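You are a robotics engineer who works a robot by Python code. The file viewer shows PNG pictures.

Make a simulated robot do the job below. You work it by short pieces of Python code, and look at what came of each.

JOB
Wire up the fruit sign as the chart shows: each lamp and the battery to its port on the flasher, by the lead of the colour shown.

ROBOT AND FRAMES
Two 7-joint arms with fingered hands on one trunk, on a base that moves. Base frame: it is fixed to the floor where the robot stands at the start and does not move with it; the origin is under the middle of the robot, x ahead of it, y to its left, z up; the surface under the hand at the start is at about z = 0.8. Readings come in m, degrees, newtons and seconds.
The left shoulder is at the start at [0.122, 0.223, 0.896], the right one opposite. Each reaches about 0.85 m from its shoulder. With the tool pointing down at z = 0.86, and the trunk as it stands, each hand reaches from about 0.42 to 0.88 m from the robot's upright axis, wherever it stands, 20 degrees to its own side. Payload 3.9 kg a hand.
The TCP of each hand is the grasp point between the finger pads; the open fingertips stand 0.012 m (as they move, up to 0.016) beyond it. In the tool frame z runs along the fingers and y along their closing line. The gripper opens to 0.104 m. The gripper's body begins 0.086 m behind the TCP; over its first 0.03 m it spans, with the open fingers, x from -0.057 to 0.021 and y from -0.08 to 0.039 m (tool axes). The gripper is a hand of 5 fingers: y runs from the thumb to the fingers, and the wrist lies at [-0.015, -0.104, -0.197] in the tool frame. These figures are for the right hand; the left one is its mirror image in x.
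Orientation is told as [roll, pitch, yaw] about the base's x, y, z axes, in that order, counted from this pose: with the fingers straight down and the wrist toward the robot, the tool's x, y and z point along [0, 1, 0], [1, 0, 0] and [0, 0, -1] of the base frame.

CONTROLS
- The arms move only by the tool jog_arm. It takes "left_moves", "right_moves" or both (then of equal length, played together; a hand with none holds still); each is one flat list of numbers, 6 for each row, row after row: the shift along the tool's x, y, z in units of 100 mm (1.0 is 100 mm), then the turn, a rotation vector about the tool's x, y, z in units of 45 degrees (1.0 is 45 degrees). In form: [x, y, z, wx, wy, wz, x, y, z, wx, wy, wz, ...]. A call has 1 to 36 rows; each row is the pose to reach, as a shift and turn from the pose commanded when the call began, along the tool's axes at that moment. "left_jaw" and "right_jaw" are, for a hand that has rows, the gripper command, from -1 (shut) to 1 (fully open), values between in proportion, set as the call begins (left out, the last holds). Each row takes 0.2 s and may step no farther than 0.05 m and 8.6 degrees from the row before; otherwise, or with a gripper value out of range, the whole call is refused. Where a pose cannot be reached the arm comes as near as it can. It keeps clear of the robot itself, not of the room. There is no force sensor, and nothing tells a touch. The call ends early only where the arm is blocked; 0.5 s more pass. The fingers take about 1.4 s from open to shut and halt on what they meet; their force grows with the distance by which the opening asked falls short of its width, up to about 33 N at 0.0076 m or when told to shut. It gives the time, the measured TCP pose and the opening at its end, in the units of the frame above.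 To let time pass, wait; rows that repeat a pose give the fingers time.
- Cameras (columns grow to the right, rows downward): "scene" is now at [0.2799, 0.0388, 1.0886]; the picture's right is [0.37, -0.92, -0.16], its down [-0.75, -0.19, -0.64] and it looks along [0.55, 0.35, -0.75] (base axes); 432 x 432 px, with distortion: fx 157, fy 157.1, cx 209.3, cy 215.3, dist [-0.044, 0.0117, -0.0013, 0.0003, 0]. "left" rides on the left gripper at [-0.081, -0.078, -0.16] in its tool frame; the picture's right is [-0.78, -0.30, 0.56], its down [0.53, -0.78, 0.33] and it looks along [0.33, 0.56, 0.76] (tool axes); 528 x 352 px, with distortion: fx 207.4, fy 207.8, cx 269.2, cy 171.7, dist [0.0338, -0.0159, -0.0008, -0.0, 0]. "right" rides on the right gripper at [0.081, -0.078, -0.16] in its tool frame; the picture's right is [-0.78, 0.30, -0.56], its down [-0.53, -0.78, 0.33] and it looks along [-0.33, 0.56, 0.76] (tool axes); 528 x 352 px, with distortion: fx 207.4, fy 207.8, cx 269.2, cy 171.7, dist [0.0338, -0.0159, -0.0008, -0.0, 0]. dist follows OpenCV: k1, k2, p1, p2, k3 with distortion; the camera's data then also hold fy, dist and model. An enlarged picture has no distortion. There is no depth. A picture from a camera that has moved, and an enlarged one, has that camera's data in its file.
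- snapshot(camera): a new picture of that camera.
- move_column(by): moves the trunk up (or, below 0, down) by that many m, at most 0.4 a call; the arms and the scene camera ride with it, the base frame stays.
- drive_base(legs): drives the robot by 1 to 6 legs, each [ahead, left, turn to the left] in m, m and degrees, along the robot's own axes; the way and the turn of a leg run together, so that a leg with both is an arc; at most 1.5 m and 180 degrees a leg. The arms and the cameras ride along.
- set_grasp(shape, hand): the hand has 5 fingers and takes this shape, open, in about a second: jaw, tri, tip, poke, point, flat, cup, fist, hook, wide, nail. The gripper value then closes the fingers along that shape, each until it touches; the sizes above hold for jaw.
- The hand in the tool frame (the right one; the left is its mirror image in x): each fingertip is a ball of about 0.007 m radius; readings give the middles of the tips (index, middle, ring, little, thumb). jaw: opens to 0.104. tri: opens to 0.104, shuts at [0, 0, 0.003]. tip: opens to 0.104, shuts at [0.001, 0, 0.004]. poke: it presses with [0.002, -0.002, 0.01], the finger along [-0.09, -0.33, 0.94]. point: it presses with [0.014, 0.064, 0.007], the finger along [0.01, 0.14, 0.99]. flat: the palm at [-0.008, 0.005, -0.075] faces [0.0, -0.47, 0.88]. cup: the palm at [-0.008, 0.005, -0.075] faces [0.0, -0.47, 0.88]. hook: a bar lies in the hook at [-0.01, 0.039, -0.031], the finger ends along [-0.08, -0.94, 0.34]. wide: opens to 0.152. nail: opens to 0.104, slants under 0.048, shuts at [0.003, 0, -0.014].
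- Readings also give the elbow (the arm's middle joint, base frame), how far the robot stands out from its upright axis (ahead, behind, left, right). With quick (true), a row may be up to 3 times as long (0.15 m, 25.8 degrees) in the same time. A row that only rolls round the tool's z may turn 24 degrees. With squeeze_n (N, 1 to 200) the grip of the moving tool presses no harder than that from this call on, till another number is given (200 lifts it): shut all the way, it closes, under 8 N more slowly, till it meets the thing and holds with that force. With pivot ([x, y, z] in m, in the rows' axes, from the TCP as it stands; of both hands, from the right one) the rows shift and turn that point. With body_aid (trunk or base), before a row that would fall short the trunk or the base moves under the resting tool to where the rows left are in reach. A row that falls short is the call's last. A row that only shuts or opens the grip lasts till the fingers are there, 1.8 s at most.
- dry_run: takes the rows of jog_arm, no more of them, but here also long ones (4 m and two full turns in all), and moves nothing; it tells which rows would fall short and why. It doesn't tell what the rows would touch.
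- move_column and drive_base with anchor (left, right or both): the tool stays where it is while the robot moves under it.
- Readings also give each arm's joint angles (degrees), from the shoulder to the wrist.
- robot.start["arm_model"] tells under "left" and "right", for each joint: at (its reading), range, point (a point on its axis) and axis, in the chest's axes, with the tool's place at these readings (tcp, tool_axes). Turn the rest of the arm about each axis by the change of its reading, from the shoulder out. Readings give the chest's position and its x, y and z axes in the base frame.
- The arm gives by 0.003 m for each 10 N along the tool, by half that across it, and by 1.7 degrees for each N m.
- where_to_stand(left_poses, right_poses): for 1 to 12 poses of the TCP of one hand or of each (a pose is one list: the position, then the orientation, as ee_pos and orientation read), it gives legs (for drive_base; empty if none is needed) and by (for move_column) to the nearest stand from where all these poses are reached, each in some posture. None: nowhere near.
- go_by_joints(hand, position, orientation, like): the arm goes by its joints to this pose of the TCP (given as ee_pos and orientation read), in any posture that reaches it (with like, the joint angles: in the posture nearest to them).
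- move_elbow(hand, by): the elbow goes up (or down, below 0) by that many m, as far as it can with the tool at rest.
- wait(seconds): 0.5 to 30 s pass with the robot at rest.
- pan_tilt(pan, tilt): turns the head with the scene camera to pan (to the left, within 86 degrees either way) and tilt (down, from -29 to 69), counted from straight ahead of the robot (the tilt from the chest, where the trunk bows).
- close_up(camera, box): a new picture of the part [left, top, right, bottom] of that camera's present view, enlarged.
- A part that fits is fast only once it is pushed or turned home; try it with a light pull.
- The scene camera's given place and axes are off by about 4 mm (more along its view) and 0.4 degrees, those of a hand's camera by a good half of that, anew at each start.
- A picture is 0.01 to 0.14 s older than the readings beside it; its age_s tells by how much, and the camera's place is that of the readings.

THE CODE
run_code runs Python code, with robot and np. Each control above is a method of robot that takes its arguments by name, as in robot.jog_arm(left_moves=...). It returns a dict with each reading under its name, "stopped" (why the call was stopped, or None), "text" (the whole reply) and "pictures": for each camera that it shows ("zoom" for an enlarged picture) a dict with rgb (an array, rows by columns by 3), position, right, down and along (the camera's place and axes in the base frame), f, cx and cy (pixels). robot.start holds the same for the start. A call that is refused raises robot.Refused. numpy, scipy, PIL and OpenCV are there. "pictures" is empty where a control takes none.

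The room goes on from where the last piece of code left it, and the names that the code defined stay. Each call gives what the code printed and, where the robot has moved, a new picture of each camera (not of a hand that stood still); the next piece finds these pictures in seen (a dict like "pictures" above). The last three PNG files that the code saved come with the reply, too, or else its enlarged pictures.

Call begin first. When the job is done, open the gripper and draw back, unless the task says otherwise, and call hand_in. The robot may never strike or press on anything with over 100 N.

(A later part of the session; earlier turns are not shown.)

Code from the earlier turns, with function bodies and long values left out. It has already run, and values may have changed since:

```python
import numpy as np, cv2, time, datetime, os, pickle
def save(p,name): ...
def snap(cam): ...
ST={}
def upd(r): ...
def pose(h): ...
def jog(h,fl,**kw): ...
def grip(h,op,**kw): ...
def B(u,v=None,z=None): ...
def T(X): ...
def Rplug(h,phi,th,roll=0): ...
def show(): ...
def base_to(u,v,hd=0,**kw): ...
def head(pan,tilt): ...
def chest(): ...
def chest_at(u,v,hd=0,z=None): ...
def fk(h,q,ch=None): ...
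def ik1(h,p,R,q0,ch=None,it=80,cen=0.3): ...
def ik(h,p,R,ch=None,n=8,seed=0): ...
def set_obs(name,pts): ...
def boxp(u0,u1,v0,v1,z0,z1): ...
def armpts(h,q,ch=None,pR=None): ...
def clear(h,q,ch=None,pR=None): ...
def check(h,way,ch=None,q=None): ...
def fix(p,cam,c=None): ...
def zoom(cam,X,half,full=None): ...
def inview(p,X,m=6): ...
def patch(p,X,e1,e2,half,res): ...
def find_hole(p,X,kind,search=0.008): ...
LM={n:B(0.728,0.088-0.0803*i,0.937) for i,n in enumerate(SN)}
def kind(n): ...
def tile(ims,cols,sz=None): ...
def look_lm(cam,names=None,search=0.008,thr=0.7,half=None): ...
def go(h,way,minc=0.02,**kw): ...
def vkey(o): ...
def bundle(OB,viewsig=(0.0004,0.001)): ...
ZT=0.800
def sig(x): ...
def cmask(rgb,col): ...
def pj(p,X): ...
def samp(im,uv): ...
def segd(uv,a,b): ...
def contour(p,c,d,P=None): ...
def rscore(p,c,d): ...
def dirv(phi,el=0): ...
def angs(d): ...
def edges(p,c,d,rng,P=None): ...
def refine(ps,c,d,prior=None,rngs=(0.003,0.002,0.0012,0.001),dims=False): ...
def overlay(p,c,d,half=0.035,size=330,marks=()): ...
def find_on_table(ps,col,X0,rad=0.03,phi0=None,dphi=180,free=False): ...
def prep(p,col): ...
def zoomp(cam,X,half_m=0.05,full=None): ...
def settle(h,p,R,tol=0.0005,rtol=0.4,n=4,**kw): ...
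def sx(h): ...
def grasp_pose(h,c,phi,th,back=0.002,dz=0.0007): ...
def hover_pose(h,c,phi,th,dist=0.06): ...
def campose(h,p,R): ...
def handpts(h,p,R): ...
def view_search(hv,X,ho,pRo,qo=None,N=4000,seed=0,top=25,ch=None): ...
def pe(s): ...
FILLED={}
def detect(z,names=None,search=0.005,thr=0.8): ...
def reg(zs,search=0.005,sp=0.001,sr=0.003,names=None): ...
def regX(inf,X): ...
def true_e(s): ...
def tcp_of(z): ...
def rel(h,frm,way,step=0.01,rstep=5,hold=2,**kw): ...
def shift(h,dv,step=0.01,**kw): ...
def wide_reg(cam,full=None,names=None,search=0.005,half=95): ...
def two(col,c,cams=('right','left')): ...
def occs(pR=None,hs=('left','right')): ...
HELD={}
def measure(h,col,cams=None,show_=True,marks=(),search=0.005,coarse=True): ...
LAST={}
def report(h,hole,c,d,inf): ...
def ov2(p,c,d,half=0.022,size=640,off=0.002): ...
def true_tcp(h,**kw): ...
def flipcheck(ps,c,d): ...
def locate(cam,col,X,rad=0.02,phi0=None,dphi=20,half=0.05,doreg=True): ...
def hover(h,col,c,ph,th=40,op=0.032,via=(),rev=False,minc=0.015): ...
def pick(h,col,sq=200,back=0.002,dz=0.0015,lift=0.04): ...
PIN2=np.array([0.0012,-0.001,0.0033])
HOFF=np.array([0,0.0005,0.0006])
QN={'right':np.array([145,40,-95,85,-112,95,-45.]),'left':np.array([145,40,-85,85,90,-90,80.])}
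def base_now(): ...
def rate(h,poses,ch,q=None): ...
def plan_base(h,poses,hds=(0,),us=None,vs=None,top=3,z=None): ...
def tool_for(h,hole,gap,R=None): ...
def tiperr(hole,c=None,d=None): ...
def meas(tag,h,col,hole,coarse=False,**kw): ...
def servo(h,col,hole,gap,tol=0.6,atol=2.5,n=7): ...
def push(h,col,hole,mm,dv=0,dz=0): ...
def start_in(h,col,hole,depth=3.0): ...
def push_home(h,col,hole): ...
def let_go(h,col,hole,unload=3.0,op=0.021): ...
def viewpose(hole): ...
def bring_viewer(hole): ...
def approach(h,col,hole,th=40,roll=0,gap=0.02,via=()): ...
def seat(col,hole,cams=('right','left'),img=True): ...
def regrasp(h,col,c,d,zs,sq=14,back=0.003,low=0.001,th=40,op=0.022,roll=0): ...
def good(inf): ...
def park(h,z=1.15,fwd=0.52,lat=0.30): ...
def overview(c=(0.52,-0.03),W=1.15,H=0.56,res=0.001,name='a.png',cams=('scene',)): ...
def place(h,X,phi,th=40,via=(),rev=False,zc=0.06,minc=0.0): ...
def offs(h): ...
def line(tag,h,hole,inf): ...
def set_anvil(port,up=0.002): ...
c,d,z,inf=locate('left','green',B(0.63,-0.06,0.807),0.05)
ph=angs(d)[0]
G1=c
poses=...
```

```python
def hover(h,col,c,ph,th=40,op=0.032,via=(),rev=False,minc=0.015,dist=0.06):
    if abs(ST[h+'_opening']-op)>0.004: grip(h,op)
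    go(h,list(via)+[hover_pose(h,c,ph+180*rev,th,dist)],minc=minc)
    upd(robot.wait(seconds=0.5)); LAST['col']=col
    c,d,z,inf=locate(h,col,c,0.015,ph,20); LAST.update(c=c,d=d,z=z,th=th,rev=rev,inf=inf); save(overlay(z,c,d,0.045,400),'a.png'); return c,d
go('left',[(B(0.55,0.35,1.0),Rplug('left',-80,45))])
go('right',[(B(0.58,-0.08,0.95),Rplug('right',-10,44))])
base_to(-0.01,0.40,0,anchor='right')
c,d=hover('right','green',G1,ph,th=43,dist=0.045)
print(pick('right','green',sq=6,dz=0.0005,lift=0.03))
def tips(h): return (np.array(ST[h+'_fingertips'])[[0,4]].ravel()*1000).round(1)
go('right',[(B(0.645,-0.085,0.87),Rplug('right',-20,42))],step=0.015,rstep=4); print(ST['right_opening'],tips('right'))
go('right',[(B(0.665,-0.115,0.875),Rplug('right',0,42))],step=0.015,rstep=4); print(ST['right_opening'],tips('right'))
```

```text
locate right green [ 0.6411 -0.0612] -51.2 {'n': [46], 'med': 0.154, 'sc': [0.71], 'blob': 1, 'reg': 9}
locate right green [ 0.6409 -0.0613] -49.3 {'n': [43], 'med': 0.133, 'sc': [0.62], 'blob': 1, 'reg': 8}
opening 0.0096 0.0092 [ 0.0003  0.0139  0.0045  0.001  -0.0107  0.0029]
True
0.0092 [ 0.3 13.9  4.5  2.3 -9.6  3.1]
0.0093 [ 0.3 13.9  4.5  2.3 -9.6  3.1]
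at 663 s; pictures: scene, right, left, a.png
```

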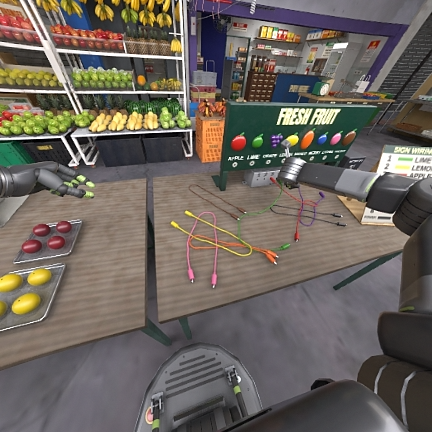

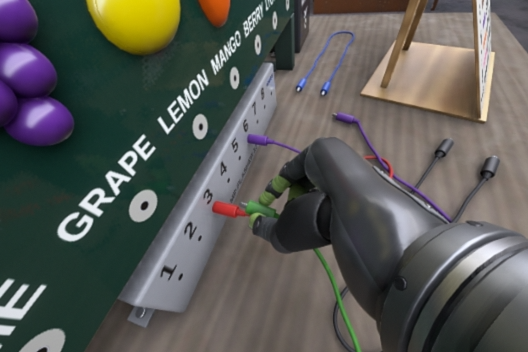

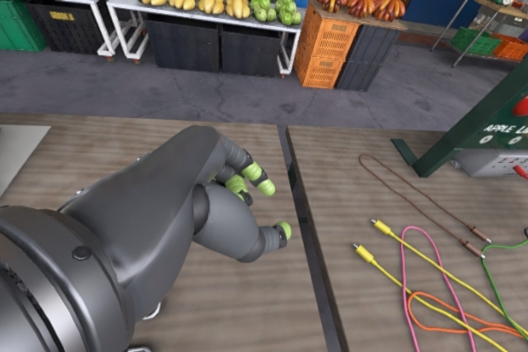

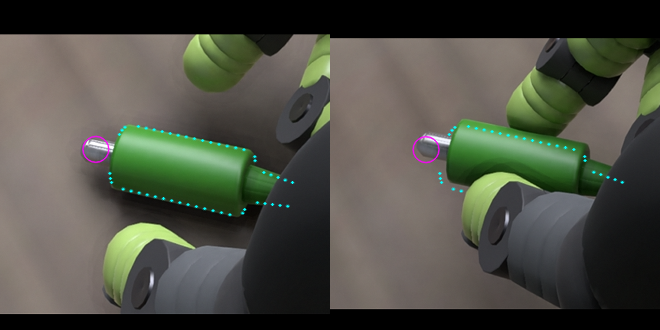

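```python
bring_viewer('p3'); print(ST['right_opening'],tips('right'))
meas('first','right','green','anv',coarse=True); meas('second','right','green','anv')
print(servo('right','green','anv',0.002,tol=0.8))
```

```text
0.0 [ 1.9  2.9  3.9 -1.  -7.8  3.7]
first tip [-35.2   6.8  10.3] ang -0.1 -1.9 hold (-0.9, 4.3, 44.0) n [0, 0] med 9.00 reg [9, 1] op 0.0
Traceback (most recent call last):
  File "code71", line 2, in <module>
    meas('first','right','green','anv',coarse=True); meas('second','right','green','anv')
    ~~~~^^^^^^^^^^^^^^^^^^^^^^^^^^^^^^^^^^^^^^^^^^^
RuntimeError: poor fit
at 672 s; pictures: scene, right, left, a.png
```

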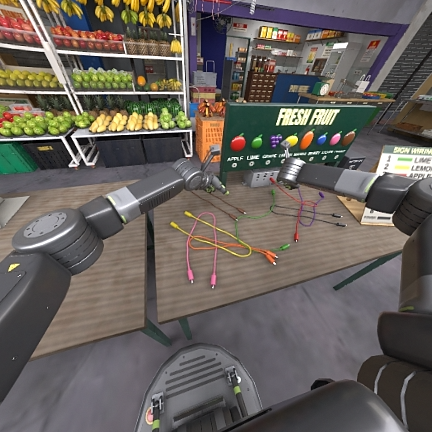

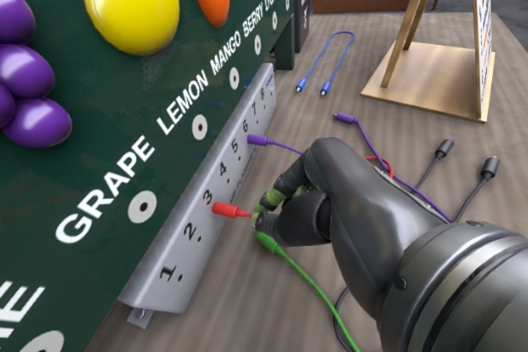

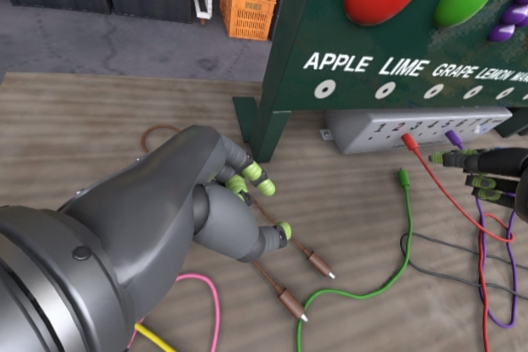

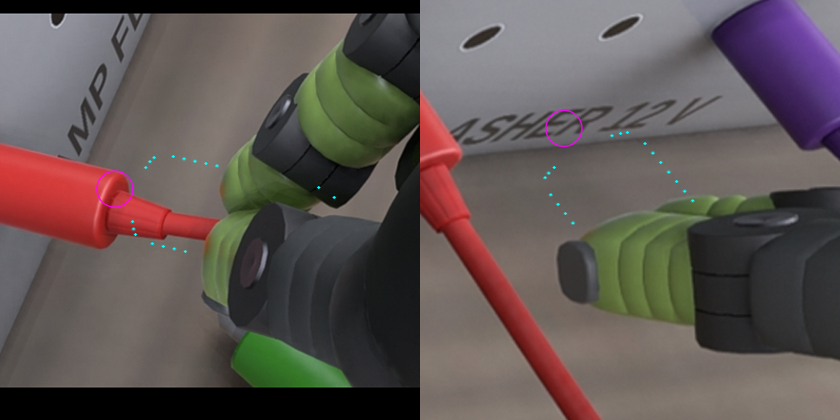

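```python
shift('right',B(-0.04,0.02,0.04),0.015)
upd(robot.set_grasp(shape='nail',hand='right')); grip('right',0.028,squeeze_n=5); grip('right',0.028); print(ST['right_opening'],ST['right_fingertips'])
c,d,z,inf=locate('left','green',B(0.675,-0.09,0.807),0.05); ph=angs(d)[0]; G1=c
PINS={'tip':np.array([0,0,0.0035]),'nail':np.array([0.002,0,-0.0145])}
PIN=PINS['nail']
for th in (15,25): print(th,check('right',[hover_pose('right',c,ph,th,0.04)]),check('right',[grasp_pose('right',c,ph,th)]))
save(overlay(z,c,d,0.08,400),'a.png')
```

```text
0.0276 [[0.0023, 0.0212, -0.0146], [-0.0081, -0.004, -0.0465], [-0.0246, -0.0072, -0.0553], [-0.0358, -0.0073, -0.0616], [0.0021, -0.0223, -0.0156]]
locate left green [ 0.6656 -0.1124] -25.4 {'n': [46], 'med': 0.035, 'sc': [0.7], 'blob': 1, 'reg': 0}
15 ((-0.04, 'cam', 'lamps'), np.float64(0.0), 25, array([ 106.,   31., -114.,   39., -109.,   90.,  -51.])) ((-0.029, 'cam', 'sign'), np.float64(0.0), 22, array([  99.,   26., -113.,   24., -109.,   84.,  -57.]))
25 ((-0.009, 'cam', 'lamps'), np.float64(0.0), 27, array([ 108.,   38., -115.,   56., -116.,   88.,  -35.])) ((-0.018, 'cam', 'lamps'), np.float64(0.0), 28, array([ 102.,   35., -114.,   45., -117.,   82.,  -39.]))
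at 679 s; pictures: scene, right, a.png
```

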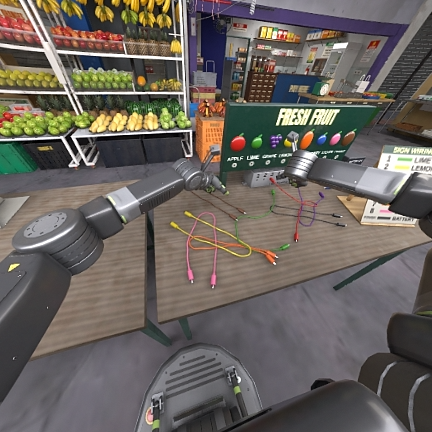

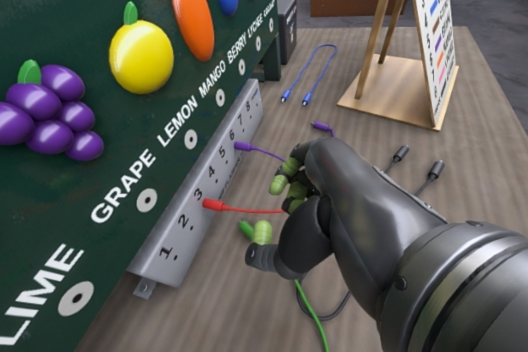

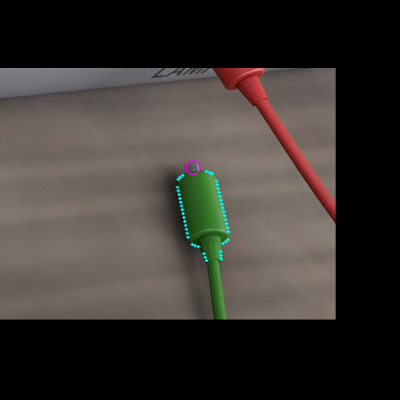

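```python
go('left',[(B(0.55,0.35,1.0),Rplug('left',-80,45)),(B(0.55,0.66,1.0),Rplug('left',-80,45))])
go('right',[(B(0.55,-0.05,1.0),Rplug('right',10,35))])
base_to(-0.08,0.50,0); head(-10,35)
c,d,z,inf=locate('scene','yellow',B(0.607,0.32,0.807),0.025,doreg=False); ph=angs(d)[0]; Y1=c
hp=hover_pose('right',c,ph,15,0.05); print(check('right',[(hp[0]+B(-0.05,-0.05,0.1),hp[1]),hp])); show()
c,d=hover('right','yellow',c,ph,th=15,op=0.028,dist=0.05,via=[(hp[0]+B(-0.05,-0.05,0.1),hp[1])])
```

```text
locate scene yellow [0.6085 0.3163] 43.3 {'n': [45], 'med': 0.229, 'sc': [0.7], 'blob': 1, 'reg': 0}
((0.088, 'palm', 'table'), np.float64(0.0), 30, array([ 110.,   30., -108.,   85., -121.,   75.,  -66.]))
left T [0.4794 0.7574 0.9975] o [-45.1, -0.4, 33.1] open 0.0283 q [101.9, 73.6, -76.2, 105.8, 94.8, -48.7, 58.6] elb [0.0889 1.0277 1.0489]
right T [0.4781 0.0473 1.    ] o [34.9, -0.1, -56.8] open 0.0276 q [139.7, 71.3, -116.2, 108.5, -123.0, 85.5, -54.2] elb [ 0.0784 -0.028   1.1093]
base T [-0.0796  0.5005] 0.14999999999999858 chest [-0.058   0.4985  1.0479] trav [-0.167, 0.225] t 688.3
locate right yellow [0.6078 0.3164] 40.9 {'n': [50], 'med': 0.153, 'sc': [0.8], 'blob': 1, 'reg': 9}
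at 692 s; pictures: scene, right, left, a.png
```

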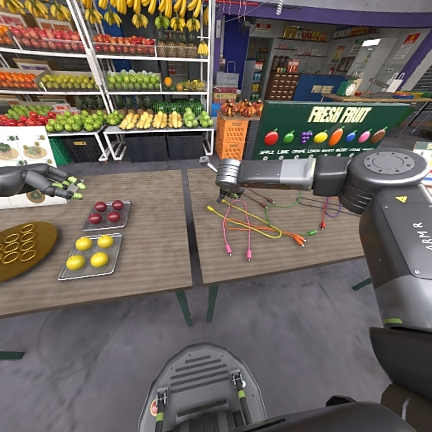

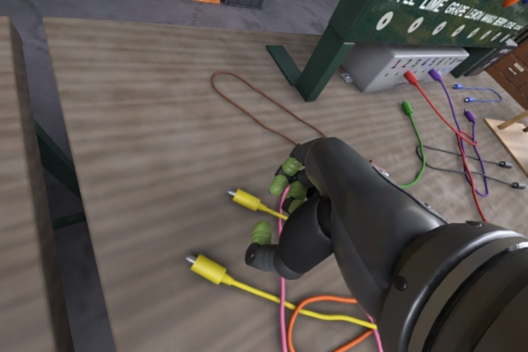

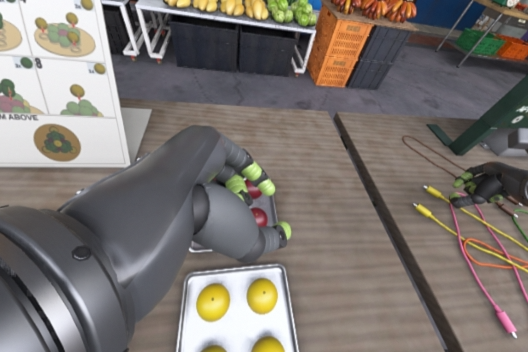

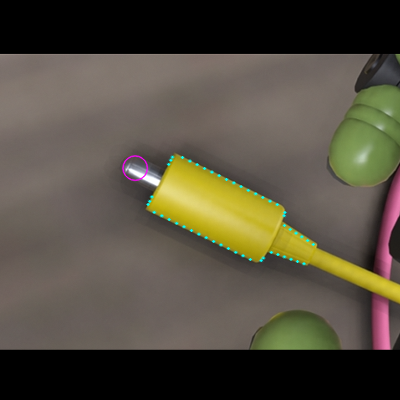

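```python
go('left',[(B(0.60,0.58,0.93),Rplug('left',-85,45,-5))])
c,d,z=LAST['c'],LAST['d'],LAST['z']; ph=angs(d)[0]; gp=grasp_pose('right',c,ph,15,0.002,0.006); cur=tcp_of(z)
rel('right',cur,[(gp[0]+[0,0,0.02],gp[1]),gp],step=0.008)
for i in range(6):
    cur,inf=true_tcp('right'); t=np.array(ST['right_fingertips']); print(i,'pinch',T(cur[0]+cur[1]@PIN-c).round(4)*1000,'tips z',[round(float((cur[0]+cur[1]@t[k])[2]),4) for k in(0,4)],tips('right'),inf['n'])
    if i<5: shift('right',[0,0,-0.0015])
ims=[zoomp('left',c,0.04)['rgb'],zoomp('right',c,0.04)['rgb']]
save(tile(ims,2),'a.png')
```

```text
0 pinch [-0.1 -2.6  4.1] tips z [0.8111, 0.8119] [  2.3  21.2 -14.6   2.1 -22.3 -15.6] 3
1 pinch [-1.8 -2.1  2.7] tips z [0.8097, 0.8106] [  2.3  21.2 -14.6   2.1 -22.3 -15.6] 0
2 pinch [ 0.  -2.2  2. ] tips z [0.809, 0.8098] [  2.3  21.2 -14.6   2.1 -22.3 -15.6] 10
3 pinch [-2.  -2.8  0.1] tips z [0.8071, 0.8082] [  2.3  21.2 -14.6   1.7 -22.4 -15.9] 0
4 pinch [-2.  -2.5 -0. ] tips z [0.8069, 0.8081] [  2.3  21.2 -14.6   1.7 -22.4 -15.9] 0
5 pinch [-1.6 -1.1  0.9] tips z [0.8078, 0.8087] [  2.3  21.2 -14.6   1.8 -21.9 -15.5] 2
at 701 s; pictures: scene, right, left, a.png
```

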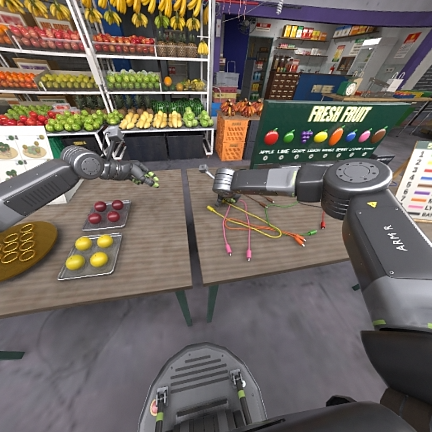

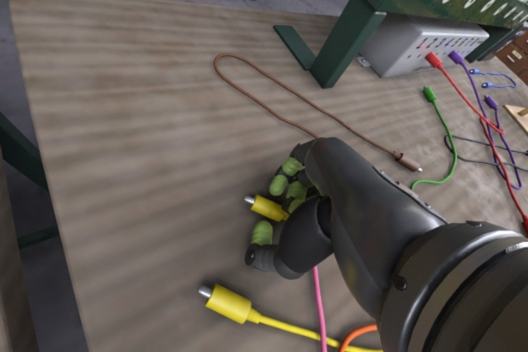

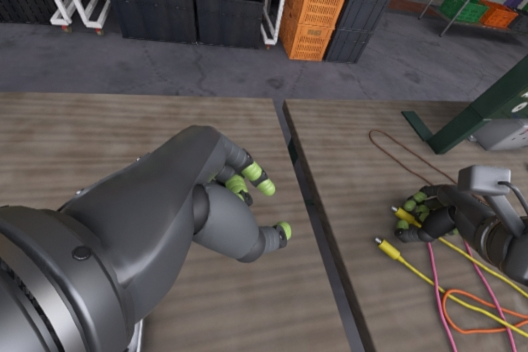

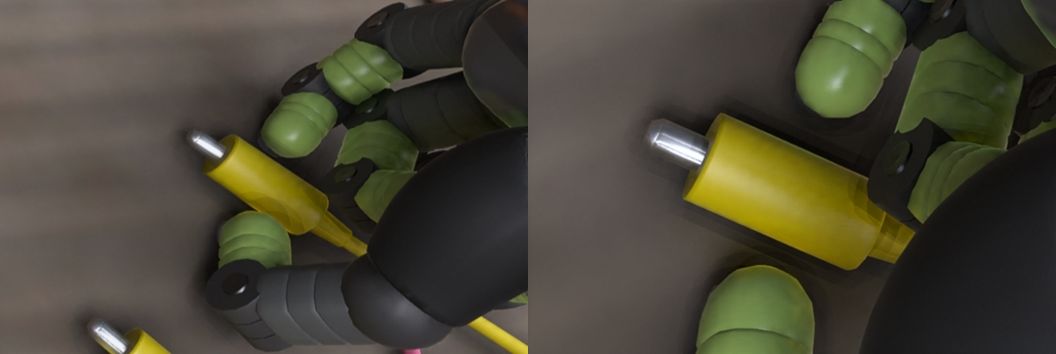

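```python
shift('right',[0,0,0.001])
jog('right',[0]*6*10,jaw=-1,squeeze_n=5); print(ST['right_opening'],tips('right'))
shift('right',[0,0,0.03],0.008); print(ST['right_opening'],tips('right'))
HELD['right']=(gp[1].T@(c-gp[0]+[0,0,0.006]),gp[1].T@d); PIN2s=dict(tip=PIN2.copy(),nail=np.array([0.003,0,-0.0145])); PIN2=PIN2s['nail']
LM['tmp']=c+[0,0,0.03]; FILLED['tmp']=1
for i in range(3):
    c_,d_,cur,inf=measure('right','yellow',coarse=(i==0)); print(offs('right'),HELD['right'],inf,tips('right'),ST['clock']); upd(robot.wait(seconds=6))
```

```text
0.0086 [  4.    9.4 -13.9   3.2 -13.1 -15.1]
0.0093 [  3.3   9.9 -13.1   3.  -15.  -15. ]
(-3.2, 0.4, 17.6) (array([ 0.0025, -0.0023, -0.0113]), array([0.9515, 0.0588, 0.3021])) {'n': [21, 12], 'med': 0.094, 'reg': [(9, 0.03), (0, None)]} [  3.3   9.9 -13.1   3.  -15.  -15. ] 705.5
(-2.3, -0.1, 22.2) (array([ 0.0023, -0.003 , -0.0123]), array([0.9211, 0.0993, 0.3764])) {'n': [18, 13], 'med': 0.118, 'reg': [(9, 0.03), (0, None)]} [  3.3   9.9 -13.1   3.  -15.  -15. ] 711.6
(-3.3, 0.7, 18.6) (array([ 0.0027, -0.002 , -0.0112]), array([0.9476, 0.0245, 0.3185])) {'n': [19, 14], 'med': 0.099, 'reg': [(9, 0.03), (0, None)]} [  3.3   9.9 -13.1   3.  -15.  -15. ] 717.6
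at 724 s; pictures: scene, right, a.png
```

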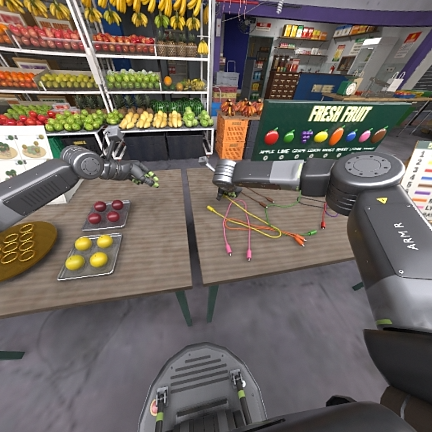

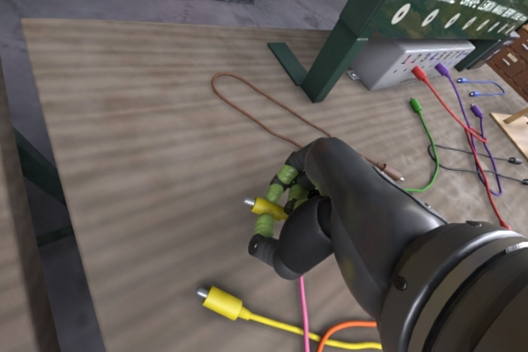

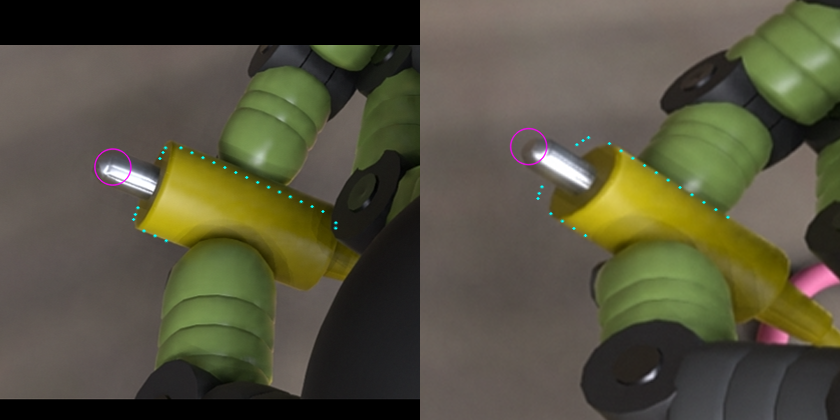

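```python
shift('right',[0,0,-0.028],0.006); jog('right',[0]*6*5,jaw=0.028/0.052-1); shift('right',[0,0,0.06],0.01)
upd(robot.set_grasp(shape='tip',hand='right')); PIN=PINS['tip']; PIN2=PIN2s['tip']; grip('right',0.032); del LM['tmp']
lib15=r'''
CR=0.0023
def find_cable(z,col,X,rad=0.018,search=0.012):
    M=cmask(z['rgb'],col); g=np.arange(-rad-search,rad+search,0.0005); A,Bb=np.meshgrid(g,g); X0=np.array([X[0],X[1],ZT+CR]); G=X0+np.stack([A,Bb,0*A],-1)
    m=samp(M,pj(z,G))>0.5; m=cv2.morphologyEx(m.astype(np.uint8),cv2.MORPH_CLOSE,np.ones((5,5),np.uint8)); n,lab,st,ce=cv2.connectedComponentsWithStats(m)
    best=min(((np.linalg.norm(G[lab==i]-X0,axis=1).min(),i) for i in range(1,n) if st[i,4]>150),default=None)
    if best is None or best[0]>search: return None
    P=G[lab==best[1]]; c=P[np.linalg.norm(P-X0,axis=1).argmin()]
    for k in range(3):
        Q=P[np.linalg.norm(P-c,axis=1)<rad*0.7]; mu=Q.mean(0); w,v=np.linalg.eigh(np.cov((Q-mu)[:,:2].T)); d=np.array([v[0,1],v[1,1],0]); c=mu+d*((X0-mu)@d)
    return c,d,np.sqrt(12*w[0]),np.sqrt(12*w[1])
'''
open('lib15.py','w').write(lib15); exec(lib15)
c,d,z,inf=locate('right','yellow',Y1,0.03); ph=angs(d)[0]
c,d=hover('right','yellow',c,ph)
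full=snap('right'); za_=zoomp('right',B(0.66,0.215,0.802),0.05,full); r=find_cable(za_,'brown',B(0.66,0.215,0.802),search=0.02); print(T(r[0]),angs(r[1]),r[2:])
im=za_['rgb'].copy()
for s in(-0.01,0,0.01): cv2.drawMarker(im,tuple(pj(za_,r[0]+s*r[1]).astype(int).tolist()),(0,255,255),0,8,1)
save(im,'b.png')
```

```text
locate right yellow [0.6062 0.3152] 45.3 {'n': [26], 'med': 0.056, 'sc': [0.38], 'blob': 1, 'reg': 0}
locate right yellow [0.6078 0.3172] 45.5 {'n': [46], 'med': 0.157, 'sc': [0.71], 'blob': 1, 'reg': 7}
[0.6629 0.2102 0.8023] (np.float64(31.02724929466903), np.float64(0.0)) (np.float64(0.004258563643656546), np.float64(0.025138896816059214))
at 734 s; pictures: scene, right, a.png, b.png
```

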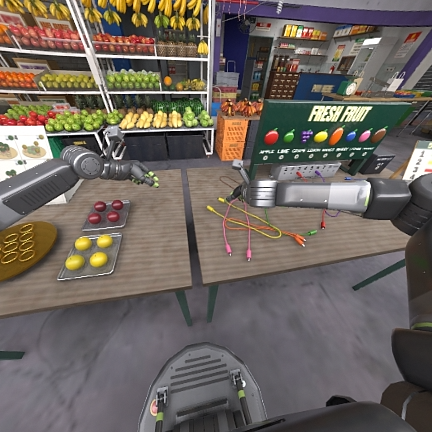

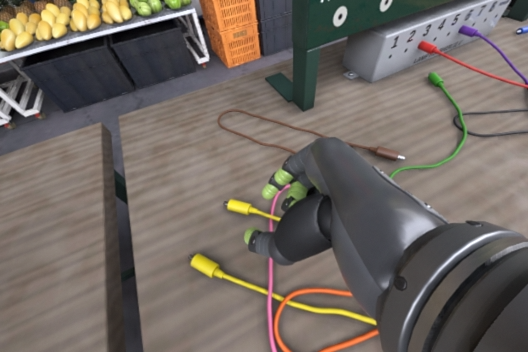

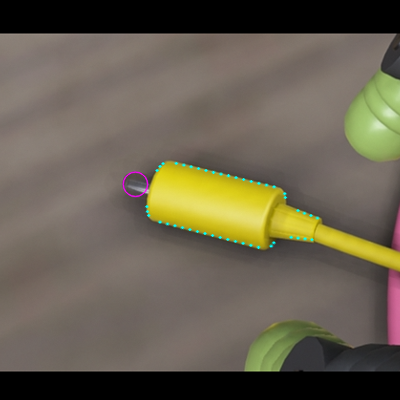

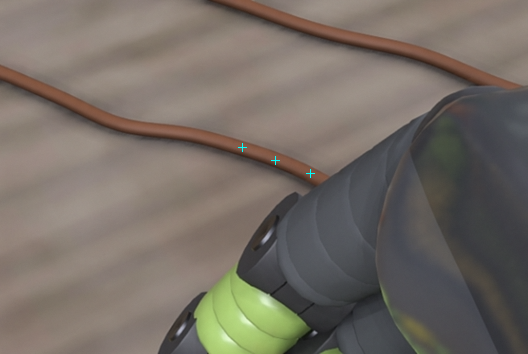

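```python
def deepen(h,col,A,phi,th=40,press=0.0075,sq=None):
    t=np.array(ST[h+'_fingertips']); ym=(t[0,1]+t[4,1])/2; R=Rplug(h,phi,th); off=R@(PIN+[0,ym,0]); P=lambda z:np.array([A[0],A[1],z])-off
    p,R0_=pose(h); zc=max(p[2],0.828)
    rel(h,(p,R0_),[(np.r_[P(0)[:2],zc],R),(P(ZT+0.020),R)],step=0.02,rstep=6,hold=1)
    cur,inf=true_tcp(h) if wide_reg(h) is not None else (pose(h),dict(n=0))
    if inf['n']<3: cur=pose(h)
    print('over anvil',T(cur[0]-P(ZT+0.020))*1000,inf['n'],ST[h+'_opening'])
    kw={} if sq is None else dict(jaw=-1,squeeze_n=sq)
    rel(h,cur,[(P(ZT+0.016),R),(P(ZT+press),R)],step=0.003,hold=3,**kw); print('pressed',ST[h+'_opening'],tips(h))
    im=zoomp(h,cur[0]+R@PIN,0.035)['rgb']
    shift(h,[0,0,0.025],0.008); print('lifted',ST[h+'_opening'],tips(h))
    ct,dt=HELD[h]; HELD[h]=(ct+R.T@np.array([0,0,0.004])+[0,ym-ct[1],0],dt); return im
A=r[0]; pa=angs(r[1])[0]
print(pick('right','yellow',sq=6,dz=0.001,lift=0.015))
im=deepen('right','yellow',A,pa)
p,R=pose('right'); z=zoomp('right',p+R@HELD['right'][0],0.035); save(tile([im,z['rgb']],2),'a.png')
```

```text
locate right yellow [0.6074 0.3178] 46.1 {'n': [36], 'med': 0.144, 'sc': [0.53], 'blob': 1, 'reg': 4}
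opening 0.0086 0.006 [ 0.0008  0.009   0.0041  0.0007 -0.0153  0.0024]
False
over anvil [ 1.1979  1.2256 -1.0891] 4 0.006
pressed 0.0052 [  1.4   7.6   4.7   0.7 -15.3   2.4]
lifted 0.0046 [  2.    8.    4.9   0.7 -15.6   4. ]
at 746 s; pictures: scene, right, a.png
```

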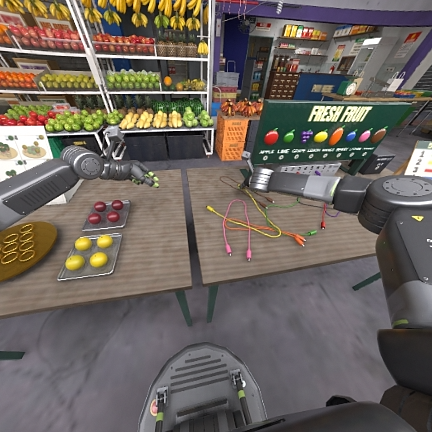

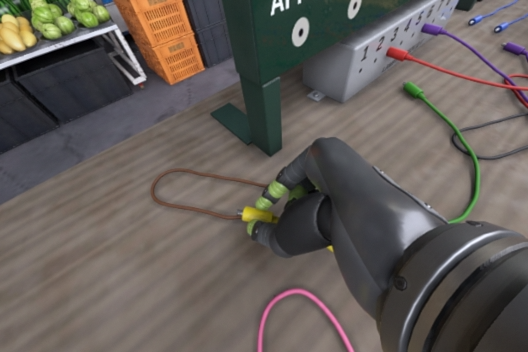

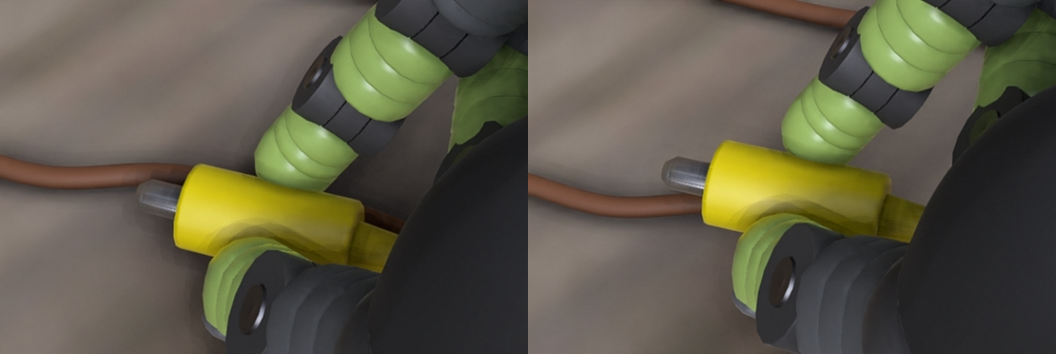

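```python
LAST['col']='yellow'
c,d=place('right',B(0.62,0.29,0),35,zc=0.02); Y1=c
park('left',z=1.15,fwd=0.5); go('right',[(B(0.55,0.05,0.98),Rplug('right',10,40))])
base_to(-0.02,0.28,0); head(-20,35)
bring_viewer('p3')
c,d,z,inf=locate('left','green',G1,0.03); ph=angs(d)[0]; G1=c
hp=hover_pose('right',c,ph,43,0.05); print(check('right',[hp]))
c,d=hover('right','green',c,ph,th=43,dist=0.05,minc=0.008)
```

```text
locate right yellow [0.6211 0.2909] 40.0 {'n': [48], 'med': 0.16, 'sc': [0.76], 'blob': 1, 'reg': 7}
locate left green [ 0.6687 -0.1121] -25.3 {'n': [46], 'med': 0.06, 'sc': [0.7], 'blob': 1, 'reg': 8}
((0.056, 'cam', 'lamps'), np.float64(0.0), 15, array([ 106.,   31., -111.,   76., -128.,  100.,   -4.]))
locate right green [ 0.6685 -0.1112] -25.9 {'n': [46], 'med': 0.179, 'sc': [0.71], 'blob': 1, 'reg': 8}
at 771 s; pictures: scene, right, left, a.png
```

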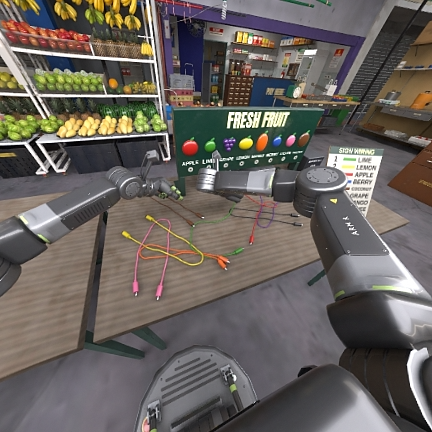

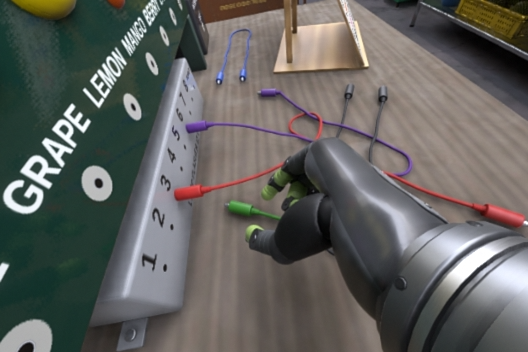

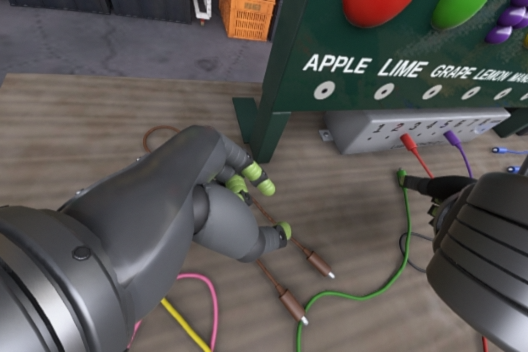

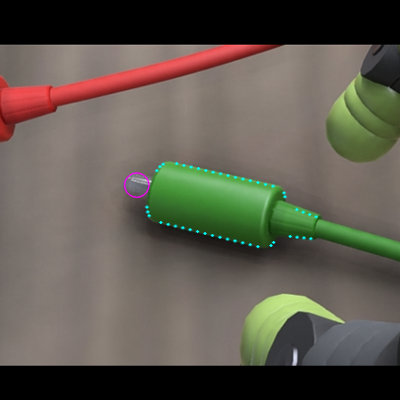

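```python
def pick(h,col,sq=6,back=0.0,dz=0.001,lift=0.015,side=None,look=True):
    c,d,z,th,rev=[LAST[k] for k in('c','d','z','th','rev')]; ph=angs(d)[0]+180*rev; gp=grasp_pose(h,c,ph,th,back,dz); cur=tcp_of(z)
    way=[(gp[0]+[0,0,0.03],gp[1])] if side is None else [(gp[0]+side+[0,0,0.035],gp[1]),(gp[0]+side+[0,0,0.017],gp[1]),(gp[0]+[0,0,0.016],gp[1])]
    rel(h,cur,way+[(gp[0]+[0,0,0.009],gp[1])],step=0.012)
    c2,d2,z,inf=locate(h,col,c,0.008,angs(d)[0],8,half=0.035)
    if inf['n'][0]>=14 and inf['med']<0.3 and np.linalg.norm(c2-c)<0.005: c=c2
    gp=grasp_pose(h,c,ph,th,back,dz); cur=tcp_of(z); ims=[overlay(z,c,d,0.035,330)]
    rel(h,cur,[(gp[0]+[0,0,0.006],gp[1]),gp],step=0.004)
    jog(h,[0]*6*7,jaw=-1,squeeze_n=sq); t=np.array(ST[h+'_fingertips']); ym=(t[0,1]+t[4,1])/2
    HELD[h]=(gp[1].T@(c-gp[0]-[0,0,0.0015])+[0,ym,0],gp[1].T@d); LAST['gp']=gp
    if lift: shift(h,[0,0,lift],0.008,hold=1)
    print('picked',ST[h+'_opening'],tips(h))
    if look:
        p,R=pose(h); z=zoomp(h,p+R@HELD[h][0],0.035); p,R=tcp_of(z); ims.append(overlay(z,p+R@HELD[h][0],R@HELD[h][1],0.035,330)); save(tile(ims,2),'a.png')
    return held(h)
def held(h): t=np.array(ST[h+'_fingertips']); return t[0,1]-t[4,1]>0.017
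def hop(h,col,via=(),th=42):
    tp=tool_for(h,'anv',0.003,Rplug(h,0,th)); up=tp[0]+B(-0.012,0,0.012)
    rel(h,pose(h),list(via)+[(up,tp[1]),(tp[0]+[0,0,0.003],tp[1])],step=0.025,rstep=7,hold=2)
    assert held(h),'lost'
    meas('hop',h,col,'anv',coarse=True)
def press_anvil(h,col,goal=1.2):
    for i in range(3):
        e=tiperr('anv'); c,d,cur=LAST['c'],LAST['d'],LAST['cur']; ec=(T(c-LM['anv'])-HOFF)*1000; yaw,pit=angs(d)
        if i and abs(ec[1])<0.9 and -4<e[0]<-0.5 and abs(yaw)<7: break
        rel(h,cur,[(cur[0]+B(-e[0]-2.0,-ec[1]*(0.8 if i else 1),-ec[2])/1000,cur[1])],step=0.006,hold=2); meas('align',h,col,'anv')
    for i in range(5):
        ec=(T(LAST['c']-LM['anv'])-HOFF)*1000; o=offs(h)[0]
        if o>=goal: break
        push(h,col,'anv',0,-0.5*ec[1],-(max(0,ec[2]+2)+float(np.clip(goal+0.8-o,1.5,3))))
    print('hold',offs(h)); return offs(h)[0]
def tips(h): return (np.array(ST[h+'_fingertips'])[[0,4]].ravel()*1000).round(1)
print(pick('right','green',side=B(0,0.022,0),lift=0,look=False))
gp=LAST['gp']; hop('right','green',via=[(gp[0]+B(0,0.0,0.008),gp[1]),(gp[0]+B(0,0.025,0.012),gp[1]),(gp[0]+B(0.005,0.025,0.065),gp[1])])
press_anvil('right','green')
```

```text
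locate right green [ 0.6684 -0.1113] -25.1 {'n': [34], 'med': 0.138, 'sc': [0.48], 'blob': 1, 'reg': 8}
picked 0.0285 [ -0.5  21.5   3.9   0.2 -21.8   3. ]
True
hop tip [-5.6 -1.1  5.1] ang 0.2 0.6 hold (-1.5, -3.8, 42.3) n [0, 0] med 9.00 reg [8, 7] op 28.4
Traceback (most recent call last):
  File "code79", line 34, in <module>
    gp=LAST['gp']; hop('right','green',via=[(gp[0]+B(0,0.0,0.008),gp[1]),(gp[0]+B(0,0.025,0.012),gp[1]),(gp[0]+B(0.005,0.025,0.065),gp[1])])
                   ~~~^^^^^^^^^^^^^^^^^^^^^^^^^^^^^^^^^^^^^^^^^^^^^^^^^^^^^^^^^^^^^^^^^^^^^^^^^^^^^^^^^^^^^^^^^^^^^^^^^^^^^^^^^^^^^^^^^^^^^^
  File "code79", line 21, in hop
    meas('hop',h,col,'anv',coarse=True)
    ~~~~^^^^^^^^^^^^^^^^^^^^^^^^^^^^^^^
RuntimeError: poor fit
at 786 s; pictures: scene, right, a.png
```

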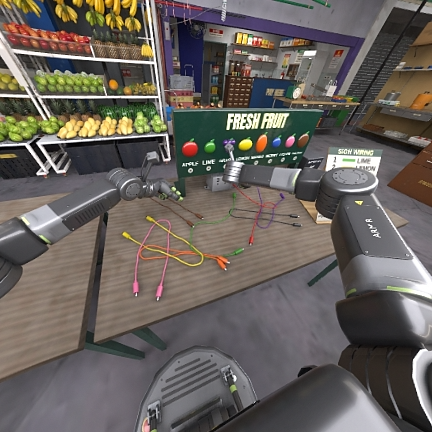

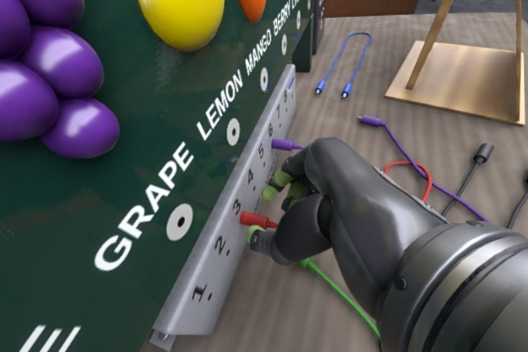

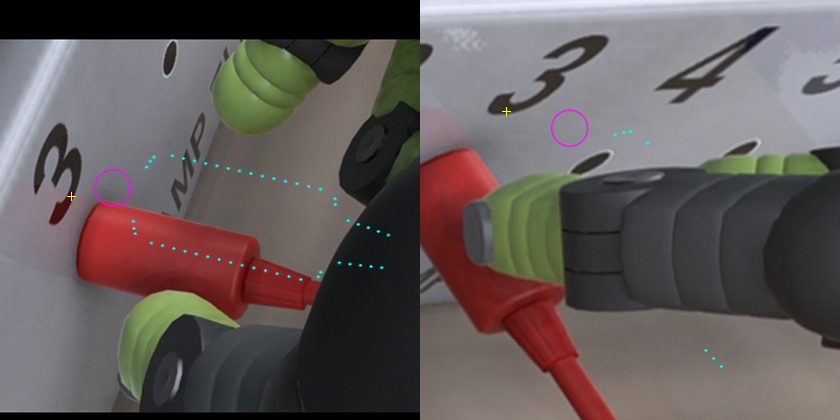

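```python
def held(h): t=np.array(ST[h+'_fingertips']); return 0.017<t[0,1]-t[4,1]<0.0275
shift('right',B(-0.02,0.02,0.02),0.012); grip('right',0.04,squeeze_n=10); grip('right',0.028); print(ST['right_opening'])
c,d=hover('right','green',G1,ph,th=43,dist=0.05,minc=0.008,op=0.028)
assert pick('right','green',sq=10,dz=0.0018,side=B(0,0.022,0),lift=0,look=False)
gp=LAST['gp']; hop('right','green',via=[(gp[0]+B(0,0.0,0.008),gp[1]),(gp[0]+B(0,0.025,0.012),gp[1]),(gp[0]+B(0.005,0.025,0.065),gp[1])])
press_anvil('right','green')
```

```text
0.0293
locate right green [ 0.6685 -0.1109] -26.7 {'n': [46], 'med': 0.179, 'sc': [0.71], 'blob': 1, 'reg': 9}
locate right green [ 0.6683 -0.1109] -25.8 {'n': [41], 'med': 0.103, 'sc': [0.6], 'blob': 1, 'reg': 8}
picked 0.0091 [  0.6   8.8   3.6  -0.1 -12.4   3.2]
hop tip [-3.5 -0.7  1.6] ang 4.9 2.7 hold (-5.7, -1.7, 40.5) n [18, 19] med 0.07 reg [8, 5] op 9.0
align tip [-3.9 -3.6 -2.8] ang -12.7 -0.7 hold (-9.4, -2.2, 43.9) n [6, 29] med 0.10 reg [8, 5] op 5.4
align tip [-1.7 -9.3 -0. ] ang -22.4 8.2 hold (-11.7, -3.4, 34.3) n [0, 34] med 0.07 reg [8, 5] op 4.7
Traceback (most recent call last):
  File "code80", line 6, in <module>
    press_anvil('right','green')
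    ~~~~~~~~~~~^^^^^^^^^^^^^^^^^
  File "code79", line 26, in press_anvil
    rel(h,cur,[(cur[0]+B(-e[0]-2.0,-ec[1]*(0.8 if i else 1),-ec[2])/1000,cur[1])],step=0.006,hold=2); meas('align',h,col,'anv')
                                                                                                      ~~~~^^^^^^^^^^^^^^^^^^^^^
RuntimeError: poor fit
at 805 s; pictures: scene, right, a.png
```

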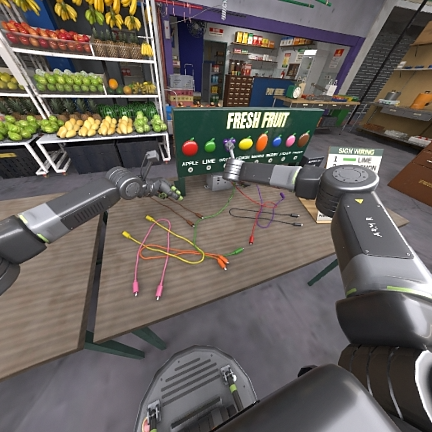

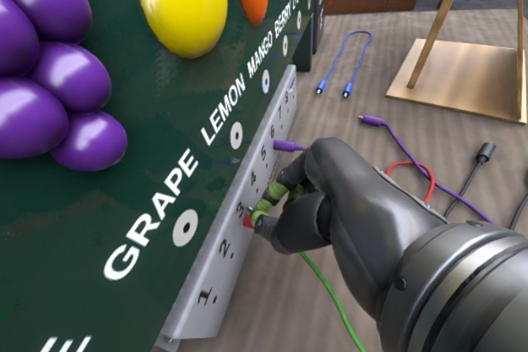

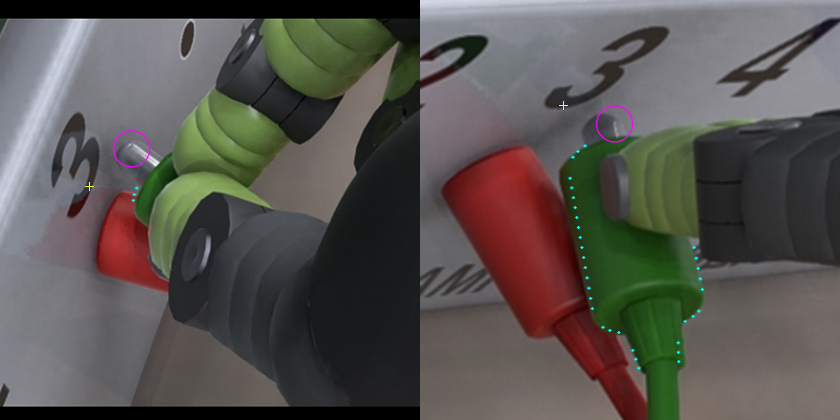

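```python
c0,d0=LAST['c'],LAST['d']
grip('right',0.03); upd(robot.wait(seconds=1.0))
zs,infs=two('green',c0)
best=max(((sum(rscore(z,c0+B(0,a,b),dirv(yw,pt)) for z in zs),a,b,yw,pt) for a in np.arange(-0.012,0.013,0.004) for b in np.arange(-0.012,0.003,0.004) for yw in(-30,-20,-10) for pt in(0,10,20)))
print(best); c,d,inf=refine(zs,c0+B(0,best[1],best[2]),dirv(best[3],best[4])); print(T(c),angs(d),inf)
save(tile([overlay(z,c,d,0.04,420) for z in zs],2),'a.png')
```

```text
(0.00011282531562262598, np.float64(-0.012), np.float64(0.0), -30, 20)
[ 0.7084 -0.1333  0.858 ] (np.float64(-29.999999999999996), np.float64(20.000000000000004)) {'n': [0, 0], 'med': 9}
at 808 s; pictures: scene, right, a.png
```

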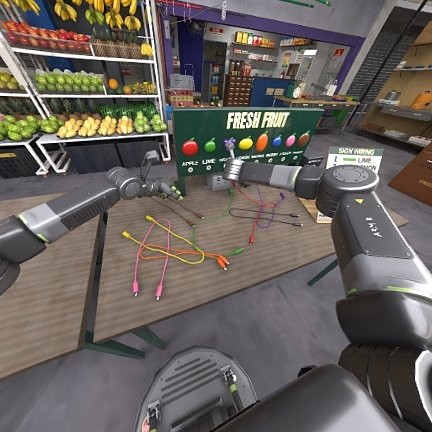

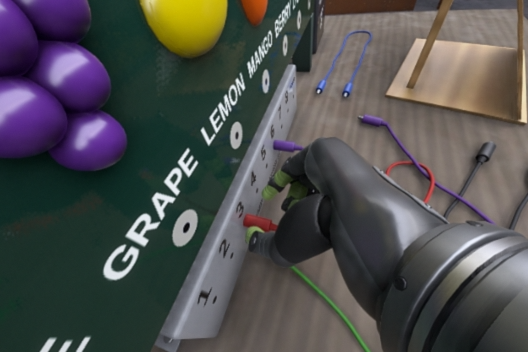

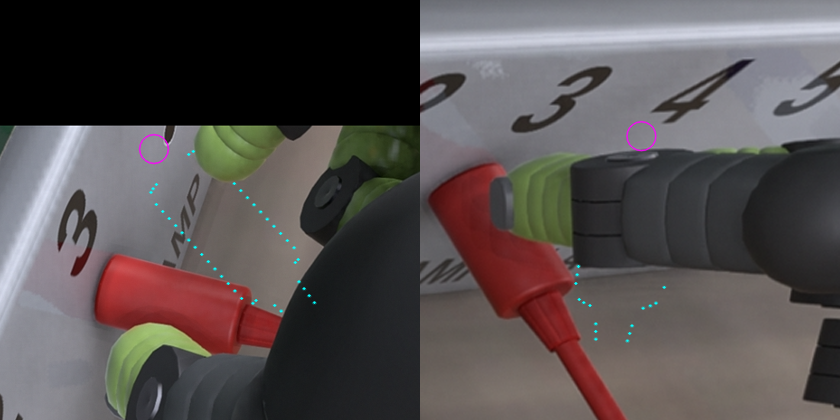

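```python
shift('right',B(-0.02,0.0,0.03),0.012); go('right',[(B(0.56,-0.22,1.02),Rplug('right',30,42))])
save(snap('right'),'b.png')
ps=overview(c=(0.55,0.05),W=0.8,H=0.5,cams=('scene',))
```

```text
at 811 s; pictures: scene, right, b.png, a.png
```

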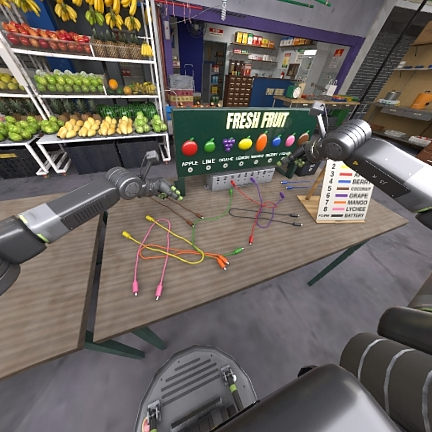

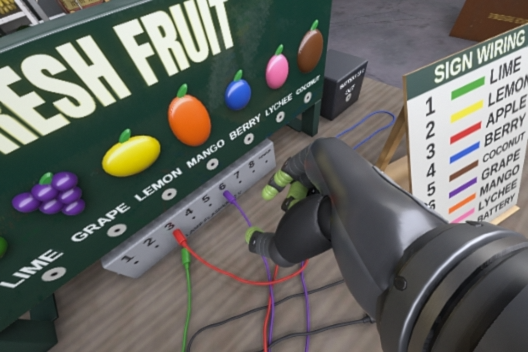

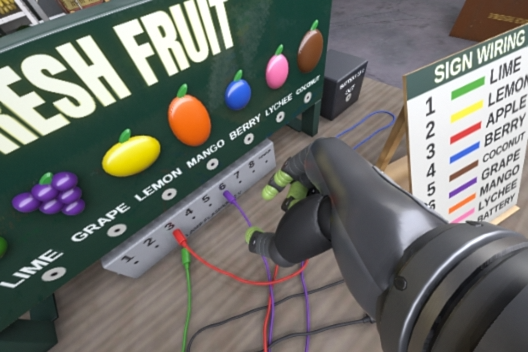

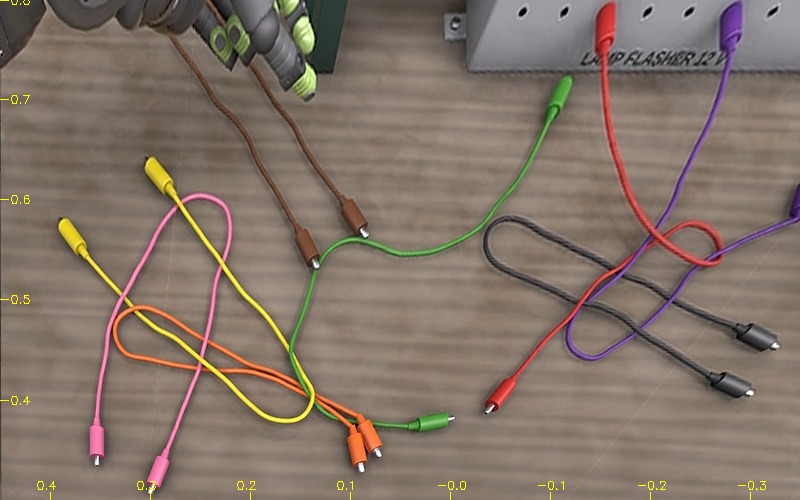

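```python
def drag(h,col,X,way,phi,cam=None,th=30,press=0.002):
    z=zoomp(cam or h,X,0.05); r=find_cable(z,col,X,search=0.02); A=r[0]; print('cable',T(A),angs(r[1])[0],r[2:])
    if ST[h+'_opening']>0.003: jog(h,[0]*6*6,jaw=-1,squeeze_n=5)
    R=Rplug(h,phi,th); P=lambda X,z:np.array([X[0],X[1],z])-R@PINS['tip']; zc=ZT+0.0046+0.009-press
    go(h,[(P(A,0.88),R),(P(A,0.825),R)],minc=0); upd(robot.wait(seconds=0.5))
    rel(h,pose(h),[(P(A,zc),R)],step=0.004)
    rel(h,(P(A,zc),R),[(P(A+B(w[0],w[1],0),zc),R) for w in way],step=0.008); shift(h,[0,0,0.06],0.015)
drag('right','green',B(0.61,-0.055,0.802),[(-0.05,0.015),(-0.105,0.02)],50,cam='scene')
go('right',[(B(0.50,-0.2,1.02),Rplug('right',30,40))])
ps=overview(c=(0.55,0.05),W=0.8,H=0.5,cams=('scene',))
```

```text
cable [ 0.6077 -0.0575  0.8023] 137.66028123984697 (np.float64(0.003855084061041019), np.float64(0.025028203828177786))
at 825 s; pictures: scene, right, a.png
```

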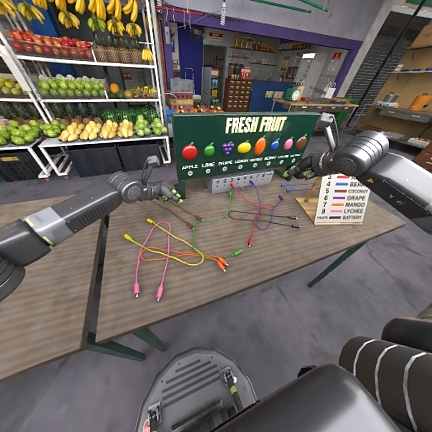

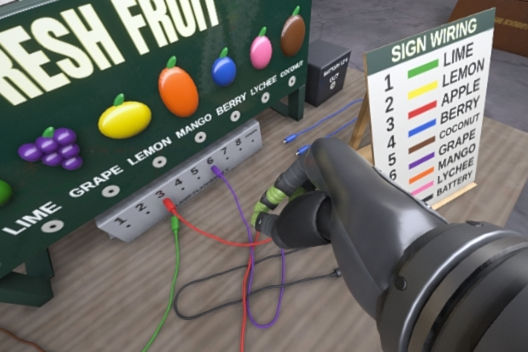

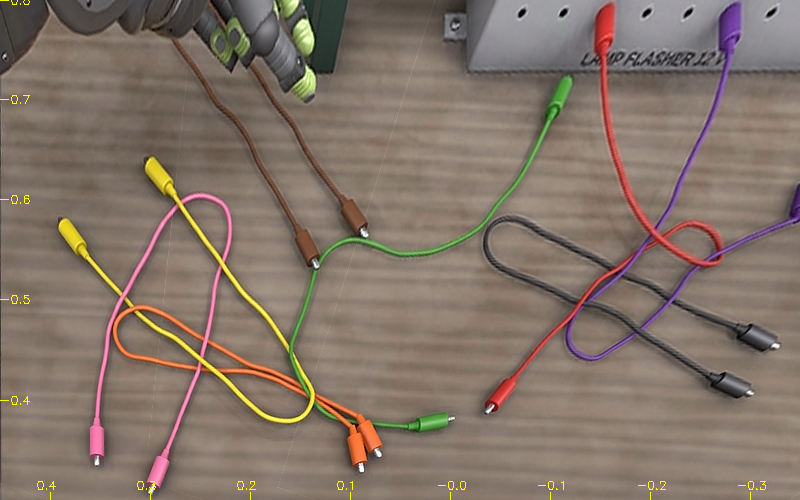

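```python
drag('right','green',B(0.62,-0.066,0.802),[(-0.05,0.035),(-0.11,0.055)],60,cam='scene',th=25,press=0.0055)
go('right',[(B(0.50,-0.2,1.02),Rplug('right',30,40))])
ps=overview(c=(0.55,0.05),W=0.8,H=0.5,cams=('scene',))
```

```text
cable [ 0.6192 -0.0671  0.8023] 144.027923343878 (np.float64(0.003937774732933193), np.float64(0.025076548972915235))
at 837 s; pictures: scene, right, a.png
```

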